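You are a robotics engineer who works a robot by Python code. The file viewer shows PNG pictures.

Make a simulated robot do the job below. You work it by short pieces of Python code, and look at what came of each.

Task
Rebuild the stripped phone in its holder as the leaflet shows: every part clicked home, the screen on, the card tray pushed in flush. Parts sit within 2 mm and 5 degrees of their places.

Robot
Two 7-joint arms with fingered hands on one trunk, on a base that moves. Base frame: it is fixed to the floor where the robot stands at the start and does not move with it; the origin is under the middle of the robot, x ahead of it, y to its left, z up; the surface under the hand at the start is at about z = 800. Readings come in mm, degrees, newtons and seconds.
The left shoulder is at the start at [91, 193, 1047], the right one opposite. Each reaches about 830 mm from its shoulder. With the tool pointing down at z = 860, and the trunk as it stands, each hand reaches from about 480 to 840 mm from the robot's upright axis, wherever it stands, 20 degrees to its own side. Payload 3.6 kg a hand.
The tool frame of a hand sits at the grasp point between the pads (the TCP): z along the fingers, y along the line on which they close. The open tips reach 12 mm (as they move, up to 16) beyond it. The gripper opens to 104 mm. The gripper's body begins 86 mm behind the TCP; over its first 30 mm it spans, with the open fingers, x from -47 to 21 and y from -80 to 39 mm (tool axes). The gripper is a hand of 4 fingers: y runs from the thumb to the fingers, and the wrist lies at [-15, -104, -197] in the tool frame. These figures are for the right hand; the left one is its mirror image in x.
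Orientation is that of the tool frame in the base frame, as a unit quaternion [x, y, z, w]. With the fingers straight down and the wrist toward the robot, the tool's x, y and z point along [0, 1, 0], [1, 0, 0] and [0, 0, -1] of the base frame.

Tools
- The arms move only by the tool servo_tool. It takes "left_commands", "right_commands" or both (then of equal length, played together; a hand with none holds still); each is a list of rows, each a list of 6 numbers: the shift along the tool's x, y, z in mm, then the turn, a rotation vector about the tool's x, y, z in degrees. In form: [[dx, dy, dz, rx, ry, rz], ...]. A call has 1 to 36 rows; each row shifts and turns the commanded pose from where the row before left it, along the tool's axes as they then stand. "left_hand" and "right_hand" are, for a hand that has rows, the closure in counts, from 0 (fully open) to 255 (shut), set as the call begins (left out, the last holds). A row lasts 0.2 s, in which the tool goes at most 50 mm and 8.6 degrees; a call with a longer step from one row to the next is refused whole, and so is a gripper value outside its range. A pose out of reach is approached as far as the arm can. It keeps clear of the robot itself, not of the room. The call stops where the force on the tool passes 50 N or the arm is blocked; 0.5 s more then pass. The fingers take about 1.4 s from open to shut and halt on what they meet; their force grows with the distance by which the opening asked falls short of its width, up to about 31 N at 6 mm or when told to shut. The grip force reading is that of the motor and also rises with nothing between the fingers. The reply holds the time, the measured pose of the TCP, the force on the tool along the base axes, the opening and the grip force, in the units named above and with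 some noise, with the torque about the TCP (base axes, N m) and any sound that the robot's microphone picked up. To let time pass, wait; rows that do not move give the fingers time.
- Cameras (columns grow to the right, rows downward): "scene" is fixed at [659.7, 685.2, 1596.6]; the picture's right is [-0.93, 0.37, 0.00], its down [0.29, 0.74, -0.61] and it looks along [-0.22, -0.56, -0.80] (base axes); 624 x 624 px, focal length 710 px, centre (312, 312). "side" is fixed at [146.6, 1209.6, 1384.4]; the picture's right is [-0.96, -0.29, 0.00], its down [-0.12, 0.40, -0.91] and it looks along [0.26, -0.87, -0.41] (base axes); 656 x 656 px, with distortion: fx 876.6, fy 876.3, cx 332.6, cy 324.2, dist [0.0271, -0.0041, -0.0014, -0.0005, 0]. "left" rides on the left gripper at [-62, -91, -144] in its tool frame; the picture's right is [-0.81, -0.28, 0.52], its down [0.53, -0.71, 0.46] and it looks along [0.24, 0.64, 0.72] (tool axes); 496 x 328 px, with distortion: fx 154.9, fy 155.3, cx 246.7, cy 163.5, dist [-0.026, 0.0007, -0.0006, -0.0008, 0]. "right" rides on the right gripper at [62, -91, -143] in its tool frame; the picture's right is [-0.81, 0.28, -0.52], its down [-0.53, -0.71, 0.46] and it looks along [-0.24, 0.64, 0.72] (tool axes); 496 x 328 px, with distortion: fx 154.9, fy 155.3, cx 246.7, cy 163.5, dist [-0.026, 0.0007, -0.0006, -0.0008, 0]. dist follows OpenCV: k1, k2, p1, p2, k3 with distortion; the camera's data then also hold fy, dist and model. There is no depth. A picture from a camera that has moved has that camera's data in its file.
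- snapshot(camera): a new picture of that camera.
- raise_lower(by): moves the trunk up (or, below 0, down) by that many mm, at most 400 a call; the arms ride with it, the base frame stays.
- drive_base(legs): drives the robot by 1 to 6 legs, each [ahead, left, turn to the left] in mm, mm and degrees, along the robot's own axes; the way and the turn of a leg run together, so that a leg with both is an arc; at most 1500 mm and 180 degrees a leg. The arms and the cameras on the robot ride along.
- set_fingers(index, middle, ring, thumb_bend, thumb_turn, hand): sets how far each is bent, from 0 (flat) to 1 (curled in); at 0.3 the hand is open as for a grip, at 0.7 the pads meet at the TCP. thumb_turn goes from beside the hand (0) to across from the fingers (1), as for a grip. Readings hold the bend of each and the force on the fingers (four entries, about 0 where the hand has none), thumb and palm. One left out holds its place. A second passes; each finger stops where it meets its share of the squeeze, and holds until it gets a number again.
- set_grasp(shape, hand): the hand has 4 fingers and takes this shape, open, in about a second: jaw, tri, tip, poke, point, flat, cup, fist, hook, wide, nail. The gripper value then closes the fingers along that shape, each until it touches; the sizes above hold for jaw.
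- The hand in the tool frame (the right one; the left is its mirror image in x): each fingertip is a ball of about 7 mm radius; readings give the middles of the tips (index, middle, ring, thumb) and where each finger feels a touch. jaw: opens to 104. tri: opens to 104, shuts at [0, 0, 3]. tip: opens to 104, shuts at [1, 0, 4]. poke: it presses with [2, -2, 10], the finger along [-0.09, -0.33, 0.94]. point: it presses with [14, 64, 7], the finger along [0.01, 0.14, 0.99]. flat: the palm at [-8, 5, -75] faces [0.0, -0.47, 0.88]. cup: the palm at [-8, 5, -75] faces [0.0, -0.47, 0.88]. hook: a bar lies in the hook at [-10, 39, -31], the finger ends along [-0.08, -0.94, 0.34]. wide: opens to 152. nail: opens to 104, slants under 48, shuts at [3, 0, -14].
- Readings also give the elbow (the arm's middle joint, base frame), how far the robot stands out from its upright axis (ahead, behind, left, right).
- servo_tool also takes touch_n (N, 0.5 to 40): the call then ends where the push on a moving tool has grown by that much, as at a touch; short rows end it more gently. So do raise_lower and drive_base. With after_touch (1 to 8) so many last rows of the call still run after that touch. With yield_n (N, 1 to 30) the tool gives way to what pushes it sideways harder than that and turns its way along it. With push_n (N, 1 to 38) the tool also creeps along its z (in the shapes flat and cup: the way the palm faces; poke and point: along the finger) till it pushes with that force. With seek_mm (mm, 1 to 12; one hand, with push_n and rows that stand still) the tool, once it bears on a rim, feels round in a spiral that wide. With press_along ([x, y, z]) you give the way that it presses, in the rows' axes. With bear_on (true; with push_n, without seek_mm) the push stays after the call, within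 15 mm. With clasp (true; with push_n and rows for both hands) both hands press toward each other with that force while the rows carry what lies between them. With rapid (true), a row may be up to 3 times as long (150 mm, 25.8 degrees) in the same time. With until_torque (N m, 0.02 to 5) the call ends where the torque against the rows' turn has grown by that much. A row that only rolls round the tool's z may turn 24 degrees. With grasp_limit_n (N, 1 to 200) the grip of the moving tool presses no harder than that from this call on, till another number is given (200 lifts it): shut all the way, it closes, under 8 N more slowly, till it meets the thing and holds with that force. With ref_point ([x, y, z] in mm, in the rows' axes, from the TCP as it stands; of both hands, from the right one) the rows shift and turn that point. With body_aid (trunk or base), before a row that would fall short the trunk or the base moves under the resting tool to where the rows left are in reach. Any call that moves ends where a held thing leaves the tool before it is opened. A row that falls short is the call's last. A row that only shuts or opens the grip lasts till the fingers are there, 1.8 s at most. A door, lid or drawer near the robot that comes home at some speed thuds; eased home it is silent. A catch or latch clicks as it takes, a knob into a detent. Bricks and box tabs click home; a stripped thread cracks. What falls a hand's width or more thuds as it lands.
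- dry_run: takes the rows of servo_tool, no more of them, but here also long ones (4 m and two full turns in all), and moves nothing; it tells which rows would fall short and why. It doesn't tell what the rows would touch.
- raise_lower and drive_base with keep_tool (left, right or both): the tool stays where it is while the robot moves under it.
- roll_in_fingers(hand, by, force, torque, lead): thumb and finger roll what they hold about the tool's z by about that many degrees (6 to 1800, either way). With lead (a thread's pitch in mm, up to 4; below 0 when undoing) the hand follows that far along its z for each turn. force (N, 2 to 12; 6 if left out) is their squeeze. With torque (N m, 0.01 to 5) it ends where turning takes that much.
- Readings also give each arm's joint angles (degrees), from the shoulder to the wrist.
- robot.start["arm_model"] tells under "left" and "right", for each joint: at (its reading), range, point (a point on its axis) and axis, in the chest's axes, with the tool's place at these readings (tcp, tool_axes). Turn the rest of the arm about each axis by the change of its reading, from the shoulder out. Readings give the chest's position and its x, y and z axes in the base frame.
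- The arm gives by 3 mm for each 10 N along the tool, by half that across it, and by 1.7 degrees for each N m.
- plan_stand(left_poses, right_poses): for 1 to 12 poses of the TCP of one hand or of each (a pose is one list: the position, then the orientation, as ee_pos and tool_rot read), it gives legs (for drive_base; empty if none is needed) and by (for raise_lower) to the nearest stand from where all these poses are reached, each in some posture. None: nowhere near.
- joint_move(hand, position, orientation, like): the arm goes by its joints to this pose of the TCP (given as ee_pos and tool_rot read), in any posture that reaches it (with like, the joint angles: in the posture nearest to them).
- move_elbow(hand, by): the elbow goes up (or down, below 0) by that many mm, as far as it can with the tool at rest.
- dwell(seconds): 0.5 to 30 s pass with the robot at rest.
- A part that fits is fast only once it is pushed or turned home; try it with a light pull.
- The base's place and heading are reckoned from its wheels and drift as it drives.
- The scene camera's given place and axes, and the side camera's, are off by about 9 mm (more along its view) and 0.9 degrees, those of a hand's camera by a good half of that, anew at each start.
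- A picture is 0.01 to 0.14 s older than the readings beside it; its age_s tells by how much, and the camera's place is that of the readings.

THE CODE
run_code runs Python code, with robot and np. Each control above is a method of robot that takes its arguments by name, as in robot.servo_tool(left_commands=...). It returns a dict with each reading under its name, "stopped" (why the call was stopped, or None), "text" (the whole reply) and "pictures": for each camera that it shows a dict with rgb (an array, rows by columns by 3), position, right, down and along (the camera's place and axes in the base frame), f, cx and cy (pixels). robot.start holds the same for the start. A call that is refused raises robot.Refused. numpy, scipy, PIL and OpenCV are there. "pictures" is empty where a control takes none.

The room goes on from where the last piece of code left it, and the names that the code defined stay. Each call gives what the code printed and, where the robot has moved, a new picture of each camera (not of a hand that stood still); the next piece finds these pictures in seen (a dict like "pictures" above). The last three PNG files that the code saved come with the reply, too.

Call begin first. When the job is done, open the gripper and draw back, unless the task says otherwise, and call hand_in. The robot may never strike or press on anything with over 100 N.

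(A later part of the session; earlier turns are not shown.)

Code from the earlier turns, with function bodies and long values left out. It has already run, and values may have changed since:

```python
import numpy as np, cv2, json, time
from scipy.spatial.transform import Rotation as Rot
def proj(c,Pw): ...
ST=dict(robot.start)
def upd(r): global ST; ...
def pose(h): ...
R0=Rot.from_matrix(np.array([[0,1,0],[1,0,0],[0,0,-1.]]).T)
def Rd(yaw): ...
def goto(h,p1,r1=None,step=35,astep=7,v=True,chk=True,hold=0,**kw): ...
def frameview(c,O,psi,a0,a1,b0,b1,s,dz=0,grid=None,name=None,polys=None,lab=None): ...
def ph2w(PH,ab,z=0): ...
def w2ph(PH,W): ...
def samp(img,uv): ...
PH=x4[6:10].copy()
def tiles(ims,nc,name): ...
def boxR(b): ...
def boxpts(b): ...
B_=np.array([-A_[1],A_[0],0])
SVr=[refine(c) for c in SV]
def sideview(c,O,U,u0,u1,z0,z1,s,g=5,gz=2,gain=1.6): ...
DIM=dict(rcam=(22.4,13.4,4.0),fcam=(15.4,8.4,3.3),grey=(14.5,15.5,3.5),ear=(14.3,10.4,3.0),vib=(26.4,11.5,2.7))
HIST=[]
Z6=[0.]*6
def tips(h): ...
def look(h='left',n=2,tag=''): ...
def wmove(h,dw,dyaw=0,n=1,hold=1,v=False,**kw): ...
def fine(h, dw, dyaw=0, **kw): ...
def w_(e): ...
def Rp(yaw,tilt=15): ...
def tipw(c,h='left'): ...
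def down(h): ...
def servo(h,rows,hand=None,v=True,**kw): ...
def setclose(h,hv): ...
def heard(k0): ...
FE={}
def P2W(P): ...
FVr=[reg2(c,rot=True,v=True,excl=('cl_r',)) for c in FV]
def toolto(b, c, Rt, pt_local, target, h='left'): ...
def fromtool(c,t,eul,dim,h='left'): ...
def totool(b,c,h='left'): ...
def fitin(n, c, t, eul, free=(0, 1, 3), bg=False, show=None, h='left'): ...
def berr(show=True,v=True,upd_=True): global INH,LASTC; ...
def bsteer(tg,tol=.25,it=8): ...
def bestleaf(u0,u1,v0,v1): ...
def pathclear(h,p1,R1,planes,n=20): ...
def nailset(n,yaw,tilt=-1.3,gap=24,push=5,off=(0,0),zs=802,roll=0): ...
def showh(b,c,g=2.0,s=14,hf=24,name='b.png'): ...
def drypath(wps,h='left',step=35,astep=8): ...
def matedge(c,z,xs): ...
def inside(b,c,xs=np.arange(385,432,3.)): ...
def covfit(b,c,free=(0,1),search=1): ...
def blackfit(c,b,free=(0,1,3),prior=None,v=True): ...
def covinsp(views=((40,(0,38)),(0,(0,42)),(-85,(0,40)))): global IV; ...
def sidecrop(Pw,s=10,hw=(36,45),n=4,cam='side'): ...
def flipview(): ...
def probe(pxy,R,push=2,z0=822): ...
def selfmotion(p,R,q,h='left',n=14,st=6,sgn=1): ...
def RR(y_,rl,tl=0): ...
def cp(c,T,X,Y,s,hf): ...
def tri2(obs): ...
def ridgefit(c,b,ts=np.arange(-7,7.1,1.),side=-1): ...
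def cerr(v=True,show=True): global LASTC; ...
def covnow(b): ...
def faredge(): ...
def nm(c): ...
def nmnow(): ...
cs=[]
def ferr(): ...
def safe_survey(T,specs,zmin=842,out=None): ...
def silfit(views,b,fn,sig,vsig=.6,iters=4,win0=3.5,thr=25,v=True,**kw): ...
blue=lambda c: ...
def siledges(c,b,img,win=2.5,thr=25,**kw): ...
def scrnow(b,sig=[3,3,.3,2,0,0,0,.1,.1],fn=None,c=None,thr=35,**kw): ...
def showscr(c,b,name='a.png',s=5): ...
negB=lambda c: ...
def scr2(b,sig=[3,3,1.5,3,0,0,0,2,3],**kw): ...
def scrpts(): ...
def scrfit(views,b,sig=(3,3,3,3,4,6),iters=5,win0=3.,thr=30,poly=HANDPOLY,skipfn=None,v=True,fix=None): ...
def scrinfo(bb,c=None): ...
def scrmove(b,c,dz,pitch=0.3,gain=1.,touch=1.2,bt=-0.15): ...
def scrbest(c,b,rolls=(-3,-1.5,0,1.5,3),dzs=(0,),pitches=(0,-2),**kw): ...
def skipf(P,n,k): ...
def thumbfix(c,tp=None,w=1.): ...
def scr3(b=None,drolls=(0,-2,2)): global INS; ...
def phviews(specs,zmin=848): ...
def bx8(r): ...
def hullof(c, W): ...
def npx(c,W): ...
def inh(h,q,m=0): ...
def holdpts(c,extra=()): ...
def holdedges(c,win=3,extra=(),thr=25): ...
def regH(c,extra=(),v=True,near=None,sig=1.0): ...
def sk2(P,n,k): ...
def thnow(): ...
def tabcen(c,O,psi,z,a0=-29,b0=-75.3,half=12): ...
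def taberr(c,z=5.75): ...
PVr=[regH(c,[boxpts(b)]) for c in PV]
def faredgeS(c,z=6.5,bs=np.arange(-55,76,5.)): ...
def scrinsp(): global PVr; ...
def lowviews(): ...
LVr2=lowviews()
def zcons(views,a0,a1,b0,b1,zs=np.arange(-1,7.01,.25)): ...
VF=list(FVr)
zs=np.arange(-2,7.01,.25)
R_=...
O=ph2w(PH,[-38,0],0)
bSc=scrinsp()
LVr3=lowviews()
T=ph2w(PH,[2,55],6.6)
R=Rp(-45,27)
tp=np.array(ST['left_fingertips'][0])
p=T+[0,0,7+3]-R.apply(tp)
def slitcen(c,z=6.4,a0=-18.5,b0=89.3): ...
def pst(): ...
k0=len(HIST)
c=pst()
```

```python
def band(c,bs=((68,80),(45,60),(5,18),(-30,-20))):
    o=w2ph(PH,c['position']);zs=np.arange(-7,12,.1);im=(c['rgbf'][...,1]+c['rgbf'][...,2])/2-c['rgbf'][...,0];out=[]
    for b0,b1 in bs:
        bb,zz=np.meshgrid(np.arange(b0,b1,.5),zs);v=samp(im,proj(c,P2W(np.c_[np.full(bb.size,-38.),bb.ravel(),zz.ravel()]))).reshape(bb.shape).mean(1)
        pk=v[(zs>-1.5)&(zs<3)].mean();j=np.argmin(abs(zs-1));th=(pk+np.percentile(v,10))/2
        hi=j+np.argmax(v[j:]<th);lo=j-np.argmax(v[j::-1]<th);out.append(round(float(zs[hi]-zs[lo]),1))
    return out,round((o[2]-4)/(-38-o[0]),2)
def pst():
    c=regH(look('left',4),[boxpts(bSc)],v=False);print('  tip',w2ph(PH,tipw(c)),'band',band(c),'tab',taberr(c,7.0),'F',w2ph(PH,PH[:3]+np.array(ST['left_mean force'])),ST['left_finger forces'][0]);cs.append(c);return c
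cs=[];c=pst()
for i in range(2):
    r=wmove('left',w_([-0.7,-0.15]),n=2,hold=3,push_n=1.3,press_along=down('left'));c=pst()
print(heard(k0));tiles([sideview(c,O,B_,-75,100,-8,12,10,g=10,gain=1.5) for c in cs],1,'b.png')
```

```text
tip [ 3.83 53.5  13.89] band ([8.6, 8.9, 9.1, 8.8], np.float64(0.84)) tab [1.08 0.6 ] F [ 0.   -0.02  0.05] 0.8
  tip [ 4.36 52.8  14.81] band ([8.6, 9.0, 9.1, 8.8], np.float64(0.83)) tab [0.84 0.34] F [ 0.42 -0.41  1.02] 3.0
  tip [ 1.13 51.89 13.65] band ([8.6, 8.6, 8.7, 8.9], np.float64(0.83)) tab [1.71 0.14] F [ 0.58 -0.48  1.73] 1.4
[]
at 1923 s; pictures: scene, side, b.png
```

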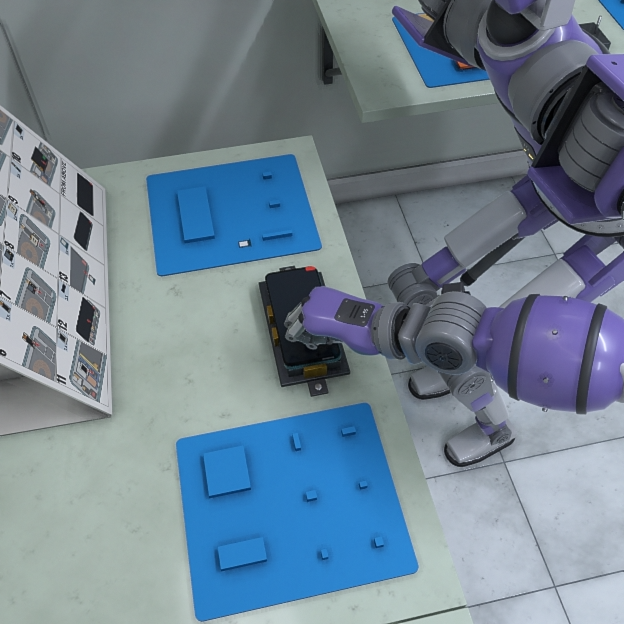

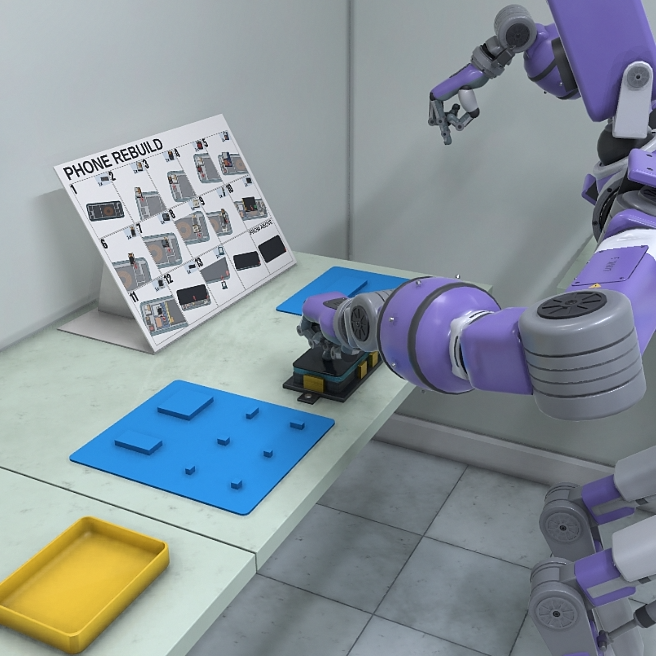

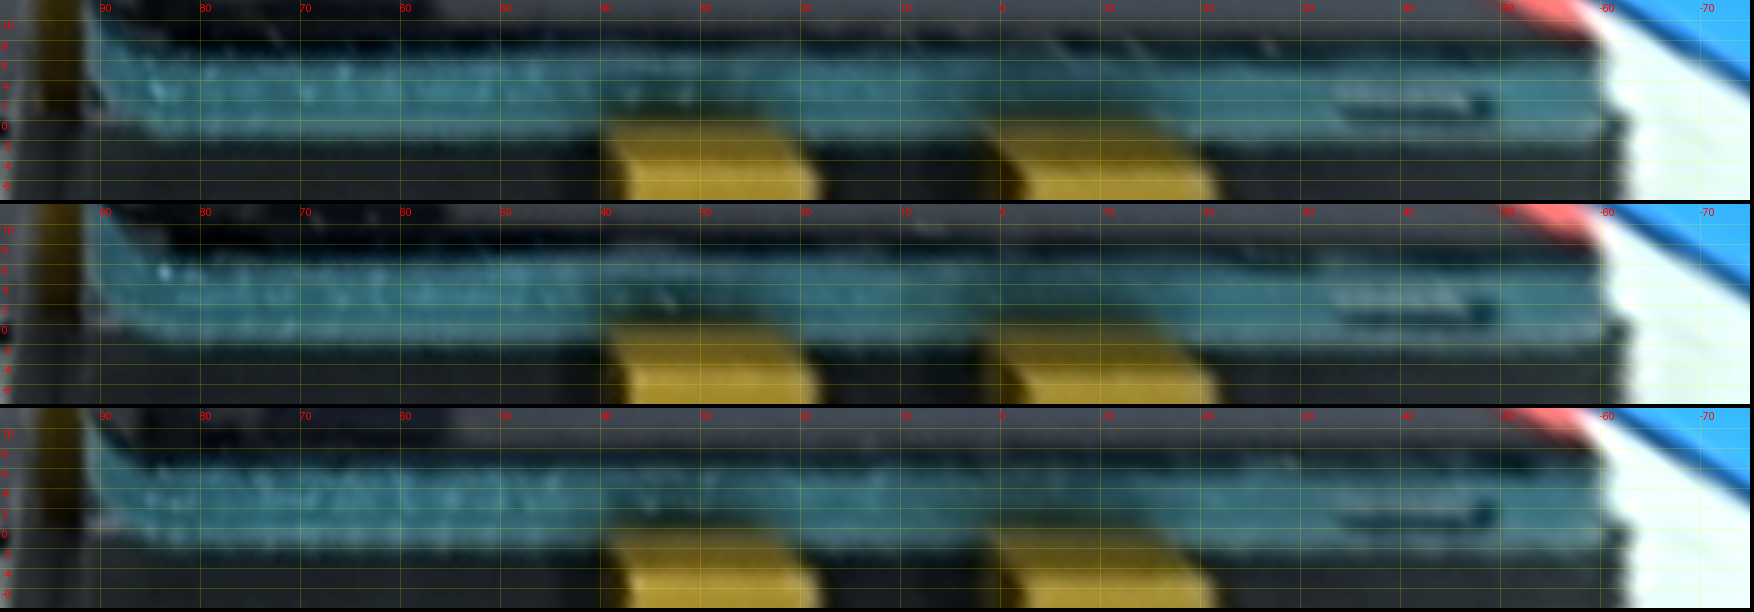

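```python
wmove('left',np.array([0,0,4.]),n=4,hold=0,v=False);wmove('left',np.array([0,0,38.]),n=2,hold=0)
goto('left',ph2w(PH,[20,50],62),Rd(-45),v=False)
_ti=tiles
def scrinsp(show=False):
    global PVr
    PV=phviews([((0,60),-85,(0,40)),((0,12),-85,(0,40)),((0,-40),-9,(0,42)),((5,-62),-9,(0,42)),((0,12),40,(0,38)),((0,-30),40,(0,38))])
    b=np.r_[ph2w(PH,[0,12],4.6),PH[3],75.2,159.1,1.75,0,0]
    PVr=[regH(c,[boxpts(b)],v=False) for c in PV]
    if show: tiles([frameview(PVr[i],PH[:3],PH[3],-50,50,-80,104,5,dz=6.4,polys=[[(-37.6,-67.55),(-37.6,91.55),(37.6,91.55),(37.6,-67.55)]]) for i in (0,3,4,5)],2,'a.png')
    bb=scrfit(PVr,b,sig=(3,3,2,3,2,1),win0=3,skipfn=sk2,poly=None);scrinfo(bb);return bb
bSc=scrinsp(True);print(heard(k0))
```

```text
scrfit n 863 med px 0.16 out 129
centre [ 1.11 12.15  5.03] ypr -0.02 [ 0.08 -0.2 ]  
  corners NR,FR,NL,FL [[1.1, 0.2, 1.4], [1.1, 0.1, 1.2], [1.1, 0.2, 0.8], [1.1, 0.1, 0.7]]
[]
at 1936 s; pictures: scene, left, side, a.png
```

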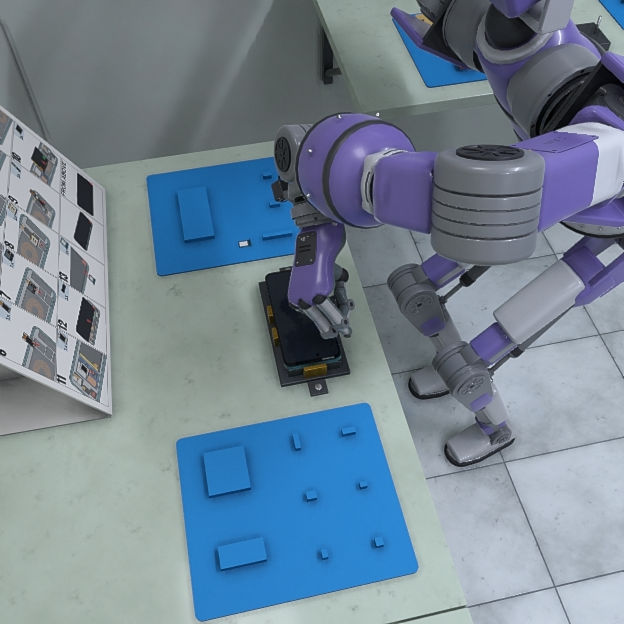

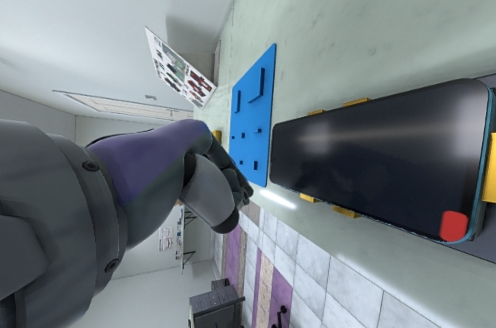

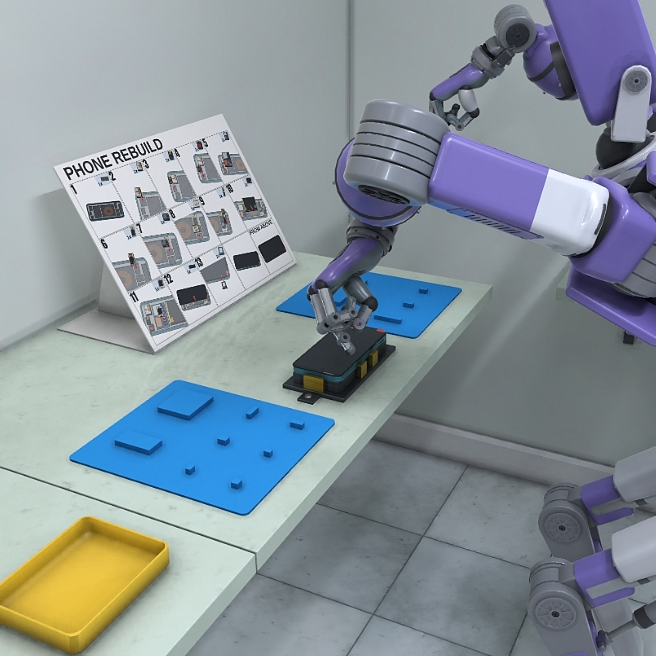

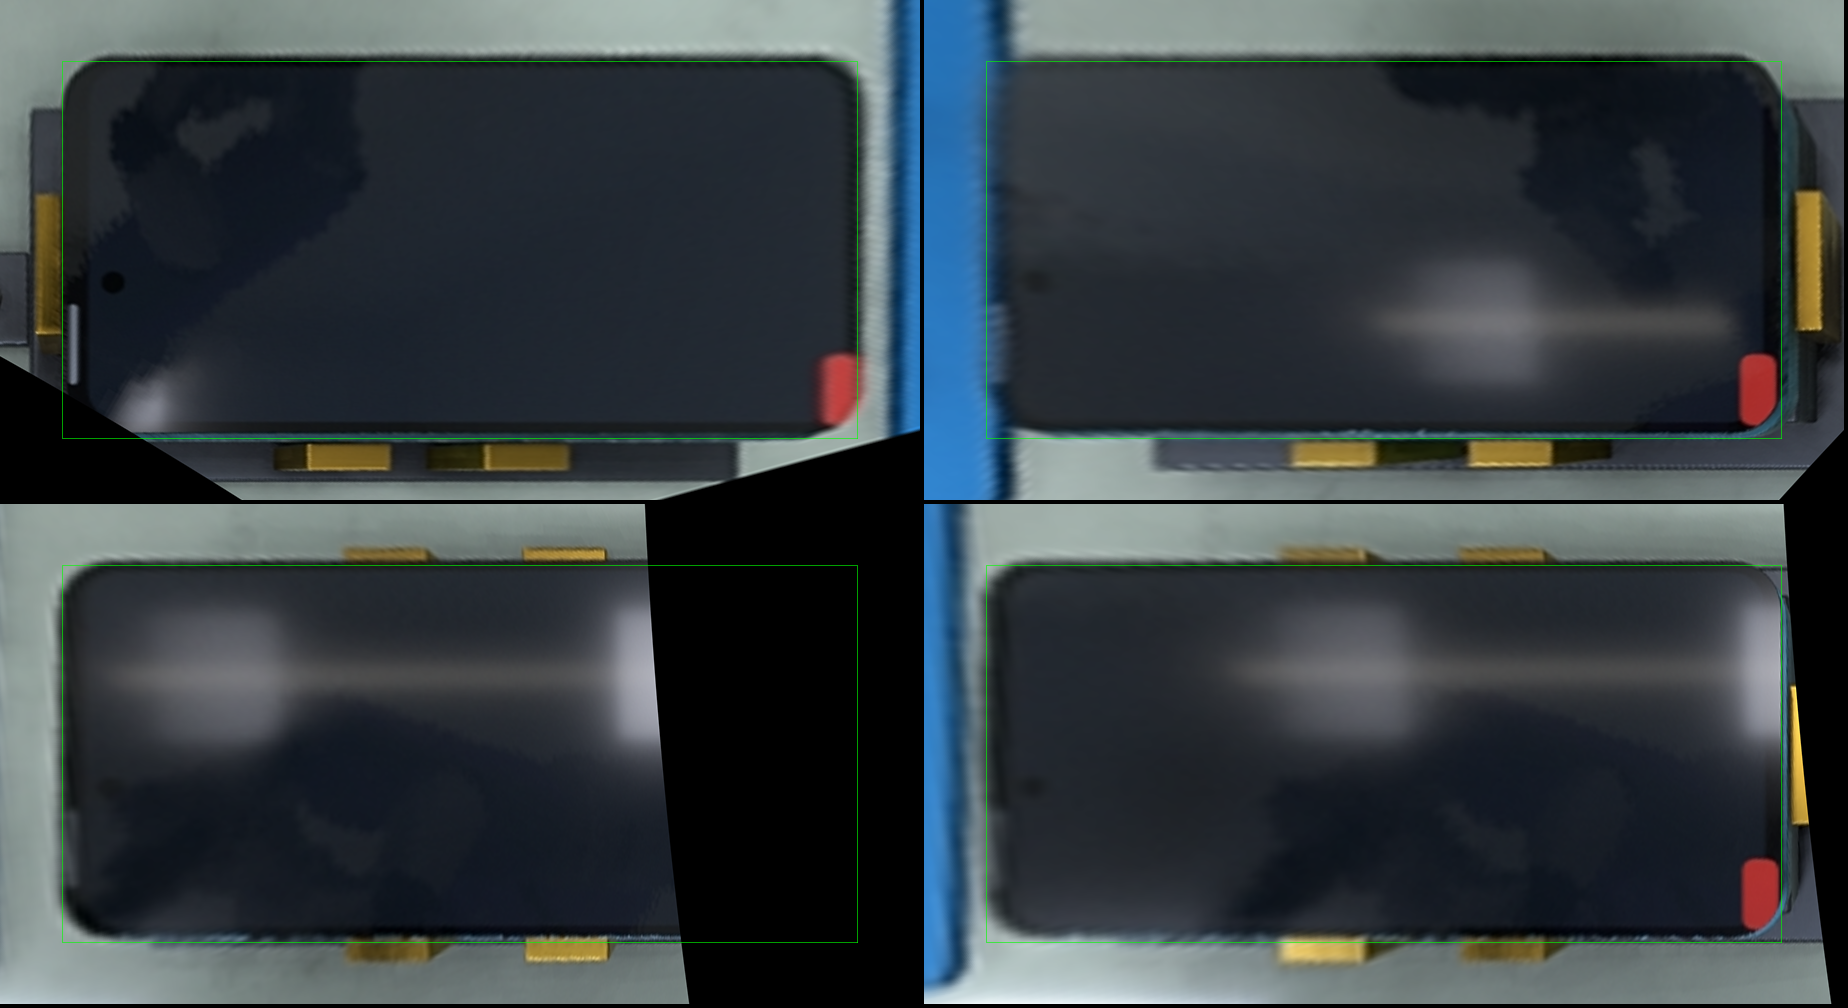

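```python
print(ST['left_fingertips'])
R=Rp(PH[3],0);tp=np.array(ST['left_fingertips'][0]);p=ph2w(PH,[50,11.6],5.8)-R.apply(tp)
goto('left',p+[0,0,45],R,v=False);goto('left',p+[0,0,12],R,step=10,hold=2,v=False)
def ist():
    c=regH(look('left',4),[boxpts(bSc)],v=False);t=w2ph(PH,tipw(c));print('  tip',t,'tab',taberr(c,7.0),'F',w2ph(PH,PH[:3]+np.array(ST['left_mean force'])),ST['left_finger forces'][0]);return t,c
t,c=ist()
r=wmove('left',w_([49.5-t[0],11.6-t[1]])+[0,0,5.8-t[2]],n=10,hold=2,touch_n=1.5,v=False);t,c=ist();e0=taberr(c,7.0);showscr(c,bSc)
```

```text
[[-3.0, -1.2, 3.3], [7.5, -4.5, -47.6], [25.3, -6.7, -55.4], [-6.8, -2.8, -41.9]]
  tip [50.69 11.61 16.52] tab [1.4 0.3] F [0.06 0.11 0.13] 0.0
  tip [49.49 11.87  6.93] tab [1.45 0.26] F [ 0.1   0.24 -0.04] 0.1
at 1942 s; pictures: scene, left, side, a.png
```

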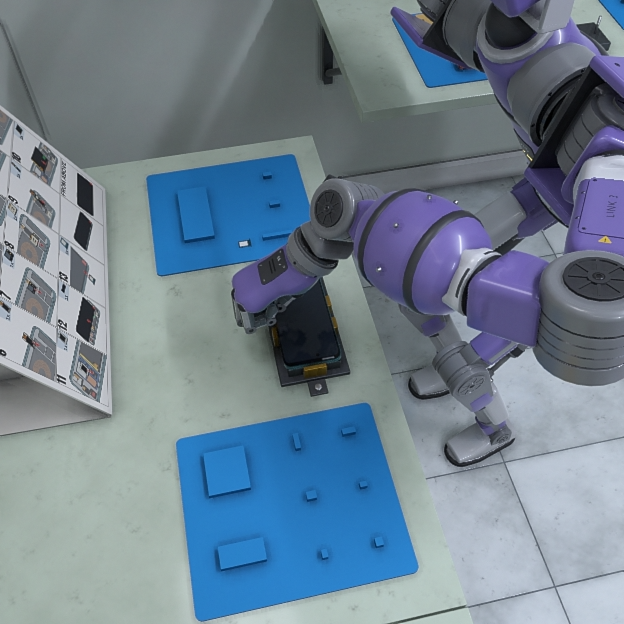

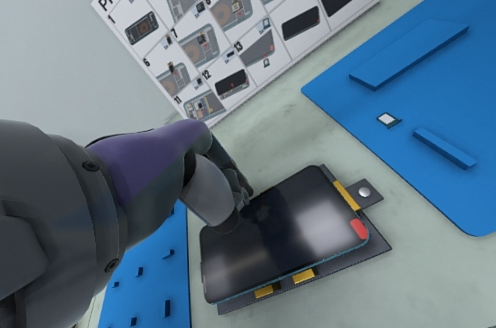

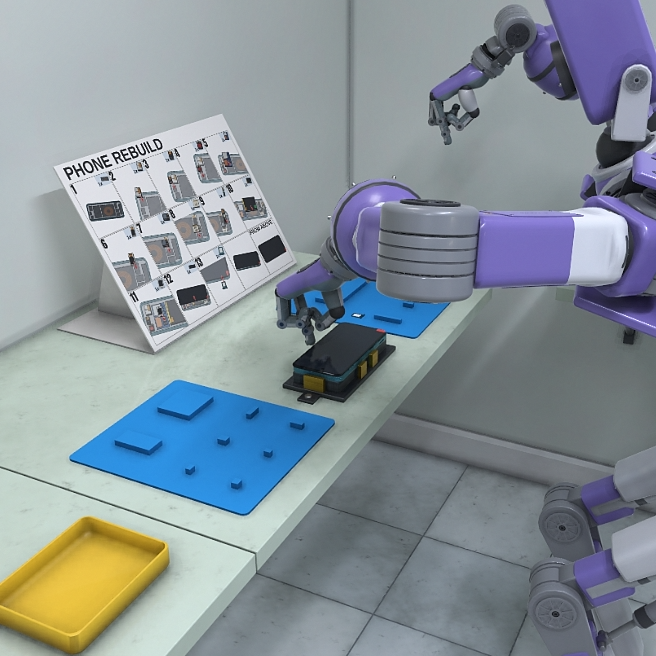

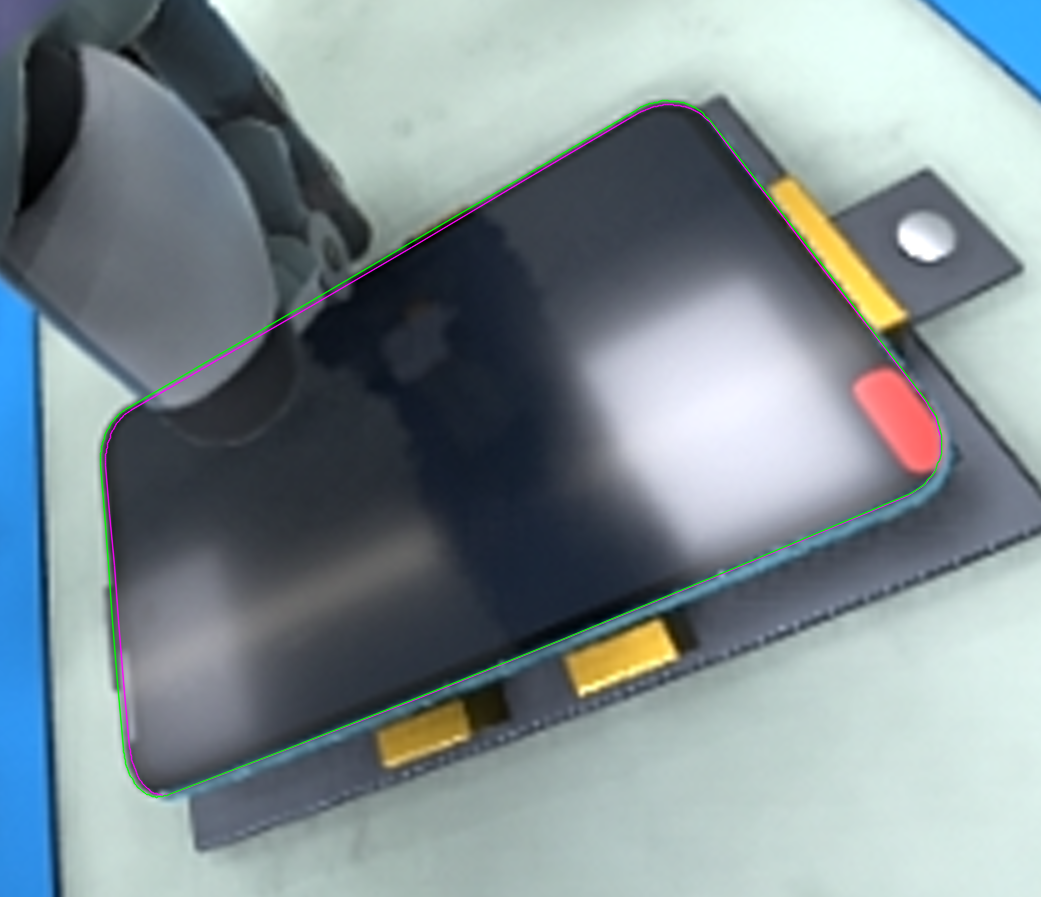

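```python
HP2=np.array([[0,100],[212,120],[216,150],[240,165],[258,185],[256,205],[242,215],[238,232],[222,238],[205,228],[183,203],[150,240],[100,300],[0,330]],np.float32)
def sk3(P,n,k): return k=='e' and ((P[1]>78 and -30<P[0]<5) or (P[1]<-78 and -20<P[0]<18))
def strack(c,b):
    bb=scrfit([c],b,sig=(2,2,.3,1,.2,.3),win0=2.5,skipfn=sk3,poly=HP2,v=False);R=boxR(bb)
    e=[w2ph(PH,bb[:3]+R.apply([0,s*79.55,0]))-[0,12+s*79.55,4] for s in(-1,1)];print('     R',e[0].round(2),'L',e[1].round(2));return bb,np.array(e)
b,E0=strack(c,bSc);k0=len(HIST)
for i in range(9):
    d=max(.6,min(2.,(t[0]-45.8)*.5))
    r=wmove('left',w_([-d,0.])+[0,0,(5.8-t[2])*.5],n=max(2,int(d/.35)),hold=2,touch_n=1.2,v=False);t,c=ist();b,E=strack(c,bSc)
    if (E0-E)[:,0].mean()>.55 or r['stopped']: break
```

```text
R [0.98 0.19 1.35] L [1.49 0.19 0.61]
  tip [47.44 12.24  5.97] tab [1.35 0.28] F [-0.13 -0.08  0.25] 0.1
     R [0.97 0.24 1.27] L [1.45 0.24 0.48]
  tip [46.95 12.27  6.04] tab [1.37 0.27] F [ 0.15 -0.15 -0.22] 0.1
     R [0.98 0.22 1.34] L [1.4  0.21 0.55]
  tip [45.85 12.54  5.98] tab [1.34 0.3 ] F [ 0.08 -0.17 -0.23] 0.1
     R [1.07 0.27 1.22] L [1.36 0.27 0.52]
  tip [44.75 11.88  6.06] tab [ 0.49 -0.23] F [-0.48 -0.04  0.33] 0.2
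     R [ 0.43 -0.28  1.1 ] L [ 0.63 -0.28  0.25]
at 1947 s; pictures: scene, left, side
```

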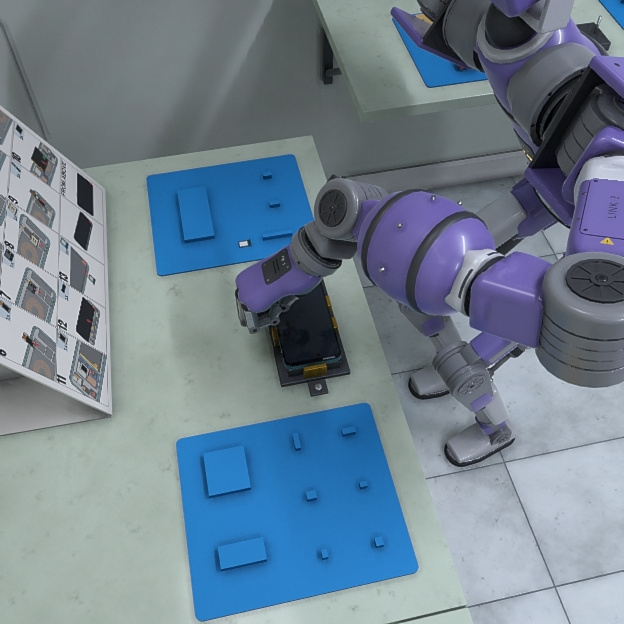

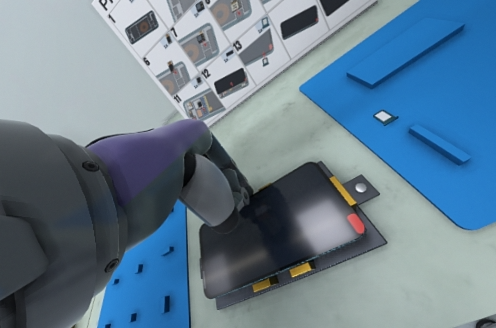

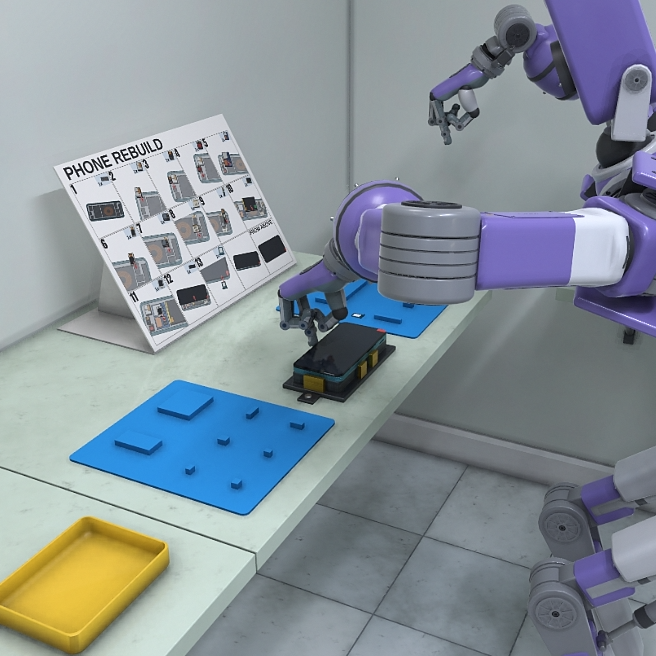

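```python
wmove('left',w_([3,0]),n=2,hold=0);wmove('left',np.array([0,0,50.]),n=3,hold=0)
goto('left',ph2w(PH,[50,30],62),Rd(-45),v=False)
bSc=scrinsp();print(heard(k0))
```

```text
scrfit n 823 med px 0.21 out 159
centre [ 0.29 11.85  4.84] ypr 0.03 [ 0.03 -0.39]  
  corners NR,FR,NL,FL [[0.3, -0.2, 1.4], [0.3, -0.1, 1.4], [0.2, -0.2, 0.3], [0.2, -0.1, 0.3]]
[]
at 1960 s; pictures: scene, left, side
```

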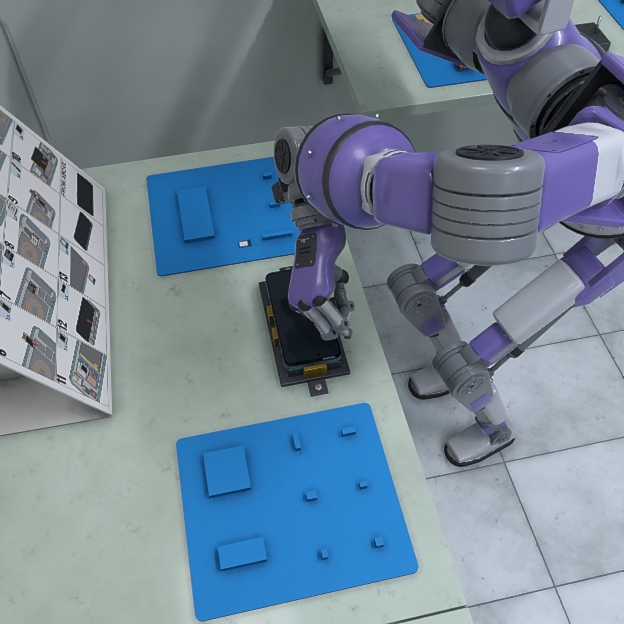

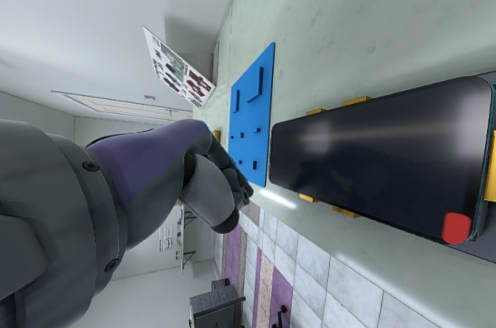

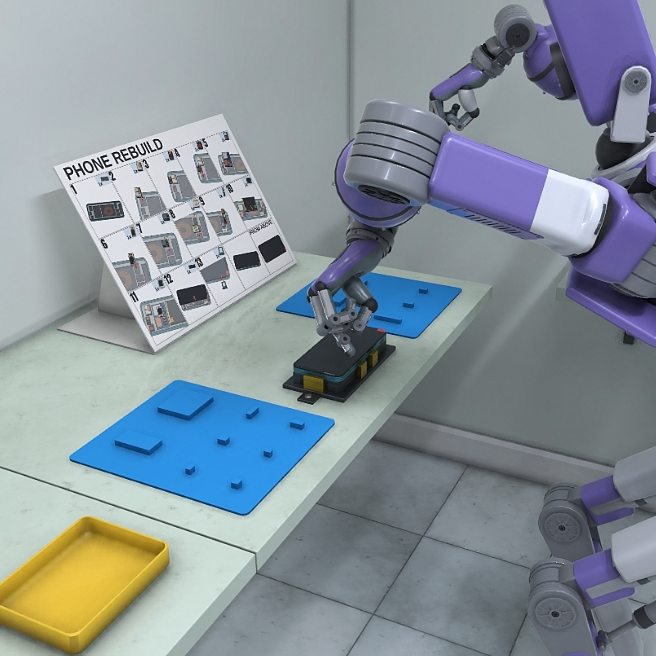

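```python
R=Rp(PH[3],8);tp=np.array(ST['left_fingertips'][0]);p=ph2w(PH,[0,16],6.6+7.5)-R.apply(tp)
print(drypath([(p+[0,0,45],R),(p,R)])[1][:120])
goto('left',p+[0,0,45],R,v=False);goto('left',p+[0,0,4],R,step=10,hold=2,v=False)
t,c=ist();b,E=strack(c,bSc);k0=len(HIST)
wmove('left',np.array([0,0,-7.]),n=20,hold=0,touch_n=1.0,v=True);t,c=ist();b,E=strack(c,bSc)
for f in (1.5,2.2,3,4,5,6.5):
    if heard(k0): break
    r=servo('left',[Z6]*4,push_n=f,press_along=down('left'),v=False);t,c=ist();b,E=strack(c,bSc)
print('HEARD',heard(k0))
```

```text
every row is in reach
left fingertips at the last pose, as now bent (base frame): [[469.0, 142.0, 841.0], [461.0, 154.0,
  tip [ 1.16 17.94 16.47] tab [ 0.72 -0.19] F [0.01 0.08 0.  ] 0.0
     R [ 0.2  -0.3   1.25] L [ 0.83 -0.31  0.23]
t=1967.6 pos=[472.4, 149.5, 844.2] F=[-0.7, -0.5, 2.2] w=0.0 gf=0.0 STOP: stopped in row 16 (left hand): the force on the tool changed by as much as was asked; the commanded pose now l | left_touch: [[-5.4, 3.1, 11.4], None, None, None]
  tip [ 2.13 18.42 14.6 ] tab [ 0.72 -0.03] F [0.01 0.08 0.  ] 1.3
     R [ 0.2  -0.16  1.3 ] L [ 0.77 -0.16  0.46]
  tip [ 4.43 18.88 16.07] tab [0.6  0.06] F [-0.25 -0.27  1.77] 2.8
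     R [-0.04 -0.11  1.39] L [ 0.75 -0.12  0.47]
  tip [ 1.   18.55 14.45] tab [ 0.68 -0.01] F [0.17 0.23 1.64] 2.2
     R [ 0.03 -0.23  1.31] L [ 1.09 -0.24  0.62]
t=1971.3 pos=[471.6, 149.1, 844.5] F=[-0.9, 0.0, 2.5] w=0.0 gf=0.1 meanF=[-0.95, 0.18, 2.95] | left_touch: [[-5.1, 4.2, 11.6], None, None, None] | heard: snap
  tip [ 1.82 18.61 13.99] tab [ 0.86 -0.09] F [-0.97  0.03  2.95] 2.9
     R [ 0.09 -0.29  1.23] L [ 1.16 -0.29  0.42]
HEARD [(1971.3, 'snap')]
at 1971 s; pictures: scene, left, side
```

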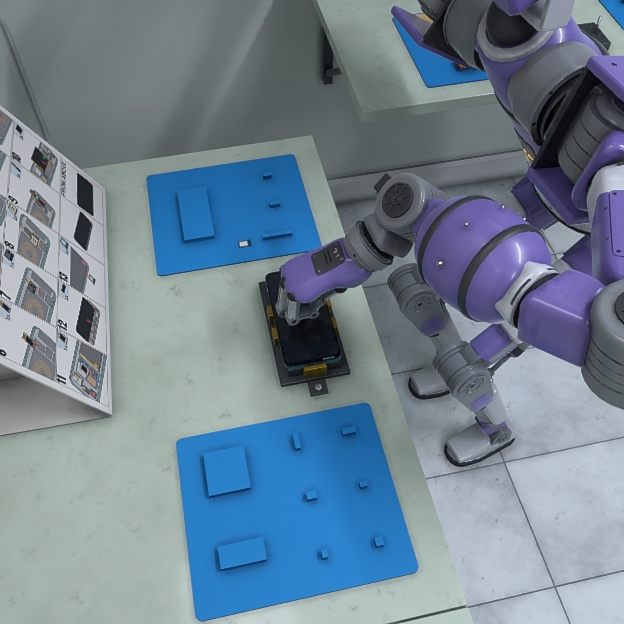

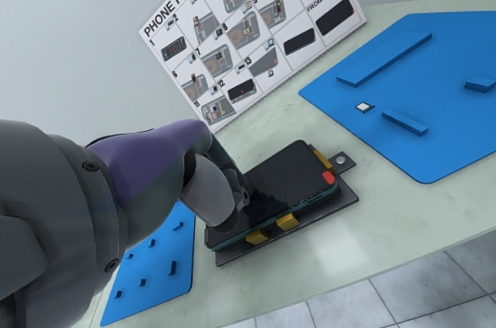

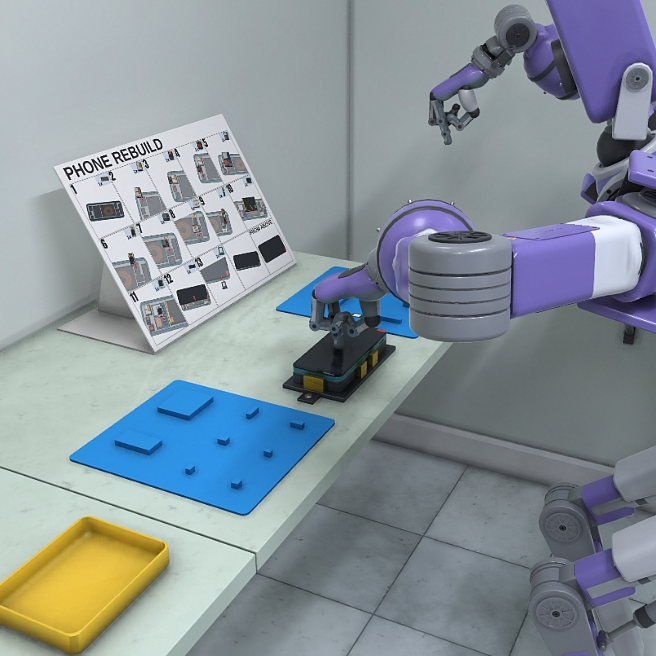

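```python
def dw(s):
    r=upd(robot.dwell(seconds=s))
    if 'heard' in r: print('HEARD in dwell',r['heard']);HIST.append(('left',[],None,{},{k:x for k,x in r.items() if k!='pictures'}))
    return r
r=dw(2);print(r['left_mean force'],r['left_finger forces'][0])
for i in range(10):
    r=wmove('left',np.array([0,0,.35]),n=1,hold=2);print(i,r.get('left_mean force'),r['left_finger forces'][0],r.get('heard'))
    if r['left_finger forces'][0]<.15 and i>2: break
r=dw(3);t,c=ist();b,E=strack(c,bSc);print(heard(k0))
```

```text
[-1.09, 0.24, 2.63] 2.5
0 [-0.4, 0.22, 2.39] 2.6 None
1 [-0.51, 0.63, 2.25] 2.1 None
2 [-0.37, -0.25, 1.36] 0.6 None
3 [-0.27, 0.13, 0.92] 0.7 None
t=1977.3 pos=[472.0, 148.9, 844.4] F=[0.1, 0.5, 1.0] w=0.0 gf=0.0 meanF=[0.34, -0.21, -0.18] | left_touch: [[-4.9, 3.7, 10.9], None, None, None] | heard: pop
4 [0.34, -0.21, -0.18] 1.5 pop
t=1978.4 pos=[472.5, 148.5, 845.3] F=[1.0, 0.9, 0.4] w=0.0 gf=0.1 meanF=[0.17, -0.01, 0.71] | left_touch: [[-4.7, 3.2, 10.5], None, None, None] | heard: pop
5 [0.17, -0.01, 0.71] 0.6 pop
6 [0.02, -0.31, 0.06] 0.1 None
  tip [ 2.9  18.72 14.51] tab [ 1.17 -0.14] F [0.12 0.07 0.22] 0.2
     R [ 0.31 -0.29  1.41] L [ 1.09 -0.29  0.64]
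[(1971.3, 'snap'), (1977.3, 'pop'), (1978.4, 'pop')]
at 1982 s; pictures: scene, side
```

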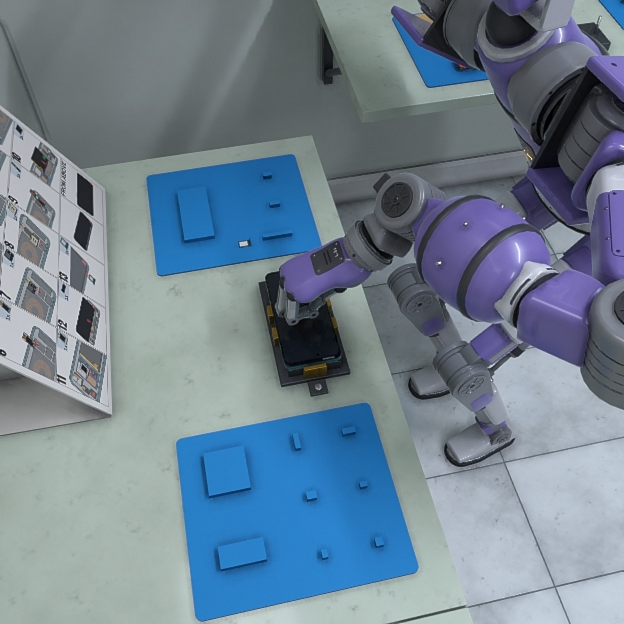

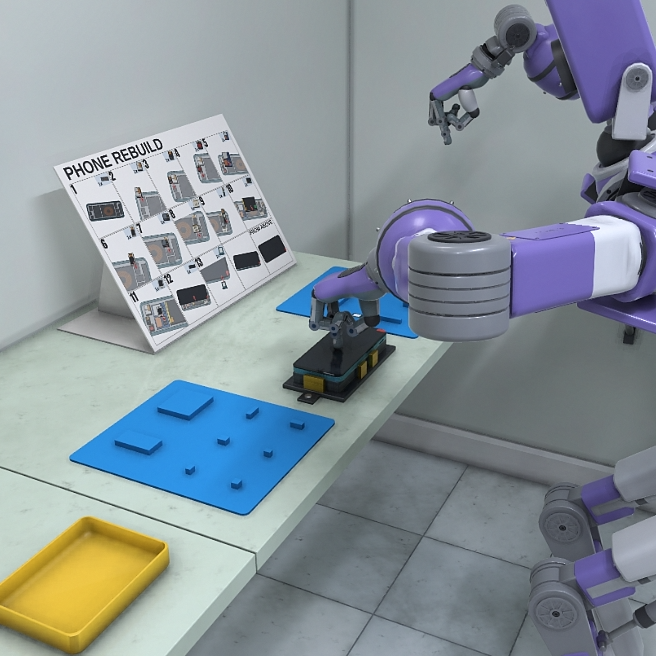

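```python
wmove('left',np.array([0,0,8.]),n=2,hold=0);wmove('left',np.array([0,0,30.]),n=2,hold=0)
goto('left',ph2w(PH,[1,11.8],48),Rd(PH[3]),v=False)
upd(robot.set_grasp(shape='tip',hand='left'));dw(.8)
for hv in (70,40):
    setclose('left',hv);dw(.5);print(hv,ST['left_width'],ST['left_fingertips'])
    if hv==70: T70=np.array(ST['left_fingertips'])[[0,3]]
c=regH(look('left',4),[boxpts(bSc)]);b=scrfit([c],bSc,sig=(2,2,.3,1,.2,.3),win0=2.5,skipfn=sk3);scrinfo(b);showscr(c,b)
```

```text
70 77.0 [[-0.3, 43.6, 3.9], [8.6, -3.6, -46.8], [25.3, -6.7, -55.4], [-0.6, -46.7, 2.9]]
40 88.6 [[0.1, 49.8, 3.8], [8.6, -3.6, -46.8], [25.3, -6.7, -55.4], [-0.1, -52.6, 3.2]]
regH n 120 clamp 22 shift [0.43 0.78 0.17] med 0.09
scrfit n 85 med px 0.08 out 2
centre [ 1.02 11.91  4.62] ypr 0.02 [ 0.08 -0.21]  
  corners NR,FR,NL,FL [[1.1, -0.1, 1.0], [1.1, -0.1, 0.9], [1.0, -0.1, 0.4], [1.0, -0.1, 0.3]]
at 1991 s; pictures: scene, left, side, a.png
```

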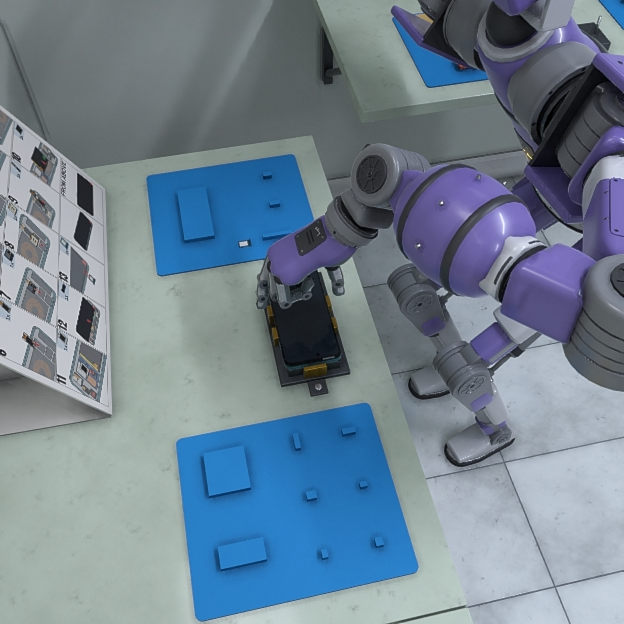

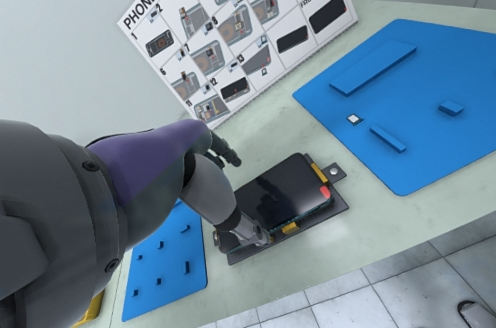

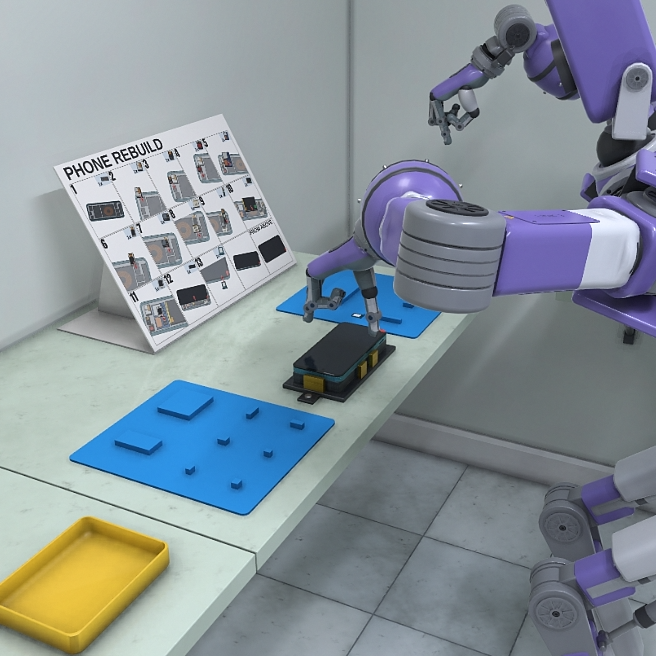

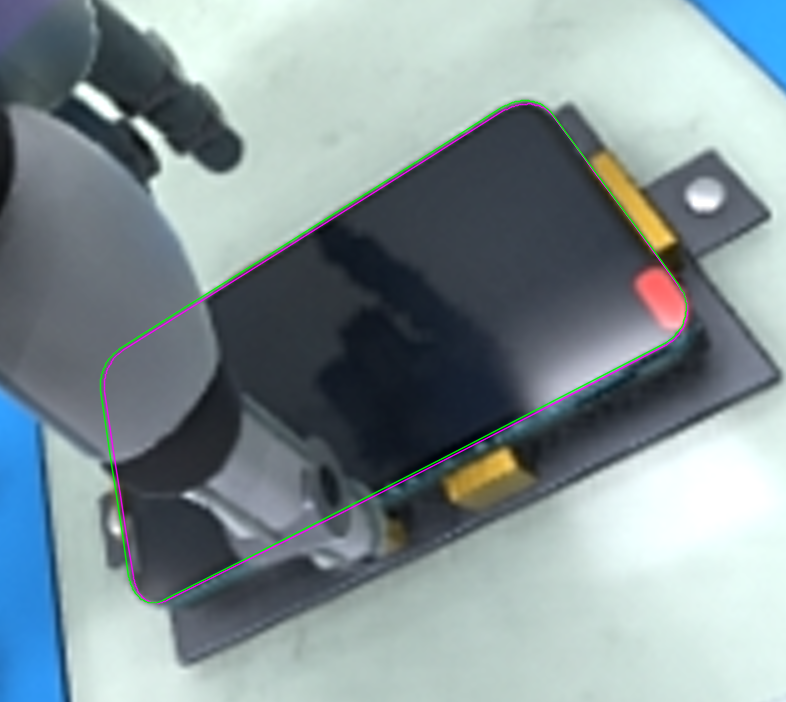

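```python
MID=np.array([-.3,-1.5,3.4]);Rg=RR(PH[3],0,-.6)
def midnow(v=True):
    c=regH(look('left',4),[boxpts(bSc)],v=False);m=w2ph(PH,c['tcp']+pose('left')[1].apply(MID));R=pose('left')[1]
    if v: print('mid',m,'raw',w2ph(PH,pose('left')[0]+R.apply(MID)),(R*R0.inv()).as_euler('ZYX',degrees=True),tips('left'))
    return m,c
pg=ph2w(PH,[.4,11.8],6.1)-Rg.apply(MID)
goto('left',pg+[0,0,11],Rg,v=False,step=10,hold=2);m,c=midnow()
wmove('left',w_([.4-m[0],11.8-m[1]])+[0,0,9.5-m[2]],n=4,hold=2);m,c=midnow()
r=wmove('left',w_([(.4-m[0])*.8,(11.8-m[1])*.8])+[0,0,6.1-m[2]],n=6,hold=2,touch_n=1.5);m,c=midnow()
for i in range(3):
    if abs(m[2]-6.1)<.35 and abs(m[1]-11.8)<.7 and abs(m[0]-.4)<1: break
    fine('left',w_([(.4-m[0])*.8,(11.8-m[1])*.8])+[0,0,(6.1-m[2])*.8]);m,c=midnow()
```

```text
mid [ 1.05 13.32 16.91] raw [ 0.88 12.19 16.81] [-8.76 -0.75 -0.19] idx [ 0.1 49.8  3.8] th [ -0.1 -52.6   3.2] ff [0.0, 0.1, 0.0, 0.0, 0.1, 0.0]
mid [ 0.83 12.26 10.7 ] raw [ 0.89 11.58 11.2 ] [-8.67 -0.91 -0.17] idx [ 0.1 49.8  3.8] th [ -0.1 -52.6   3.2] ff [0.0, 0.0, 0.0, 0.1, 0.0, 0.0]
mid [ 0.23 11.03  6.2 ] raw [-0.55 10.43  7.31] [-8.67 -0.83 -0.26] idx [ 0.1 49.8  3.8] th [ -0.1 -52.6   3.2] ff [0.0, 0.0, 0.0, 0.1, 0.0, 0.0]
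mid [-0.22 11.79  5.59] raw [ 0.1  12.66  4.61] [-8.67 -0.83 -0.26] idx [ 0.1 49.8  3.8] th [ -0.1 -52.6   3.2] ff [0.0, 0.0, 0.0, 0.1, 0.1, 0.1]
mid [-0.12 11.72  6.35] raw [-1.23 12.15  6.81] [-8.67 -0.83 -0.26] idx [ 0.1 49.8  3.8] th [ -0.1 -52.6   3.2] ff [0.1, 0.0, 0.0, 0.0, 0.0, 0.0]
at 1997 s; pictures: scene, left, side
```

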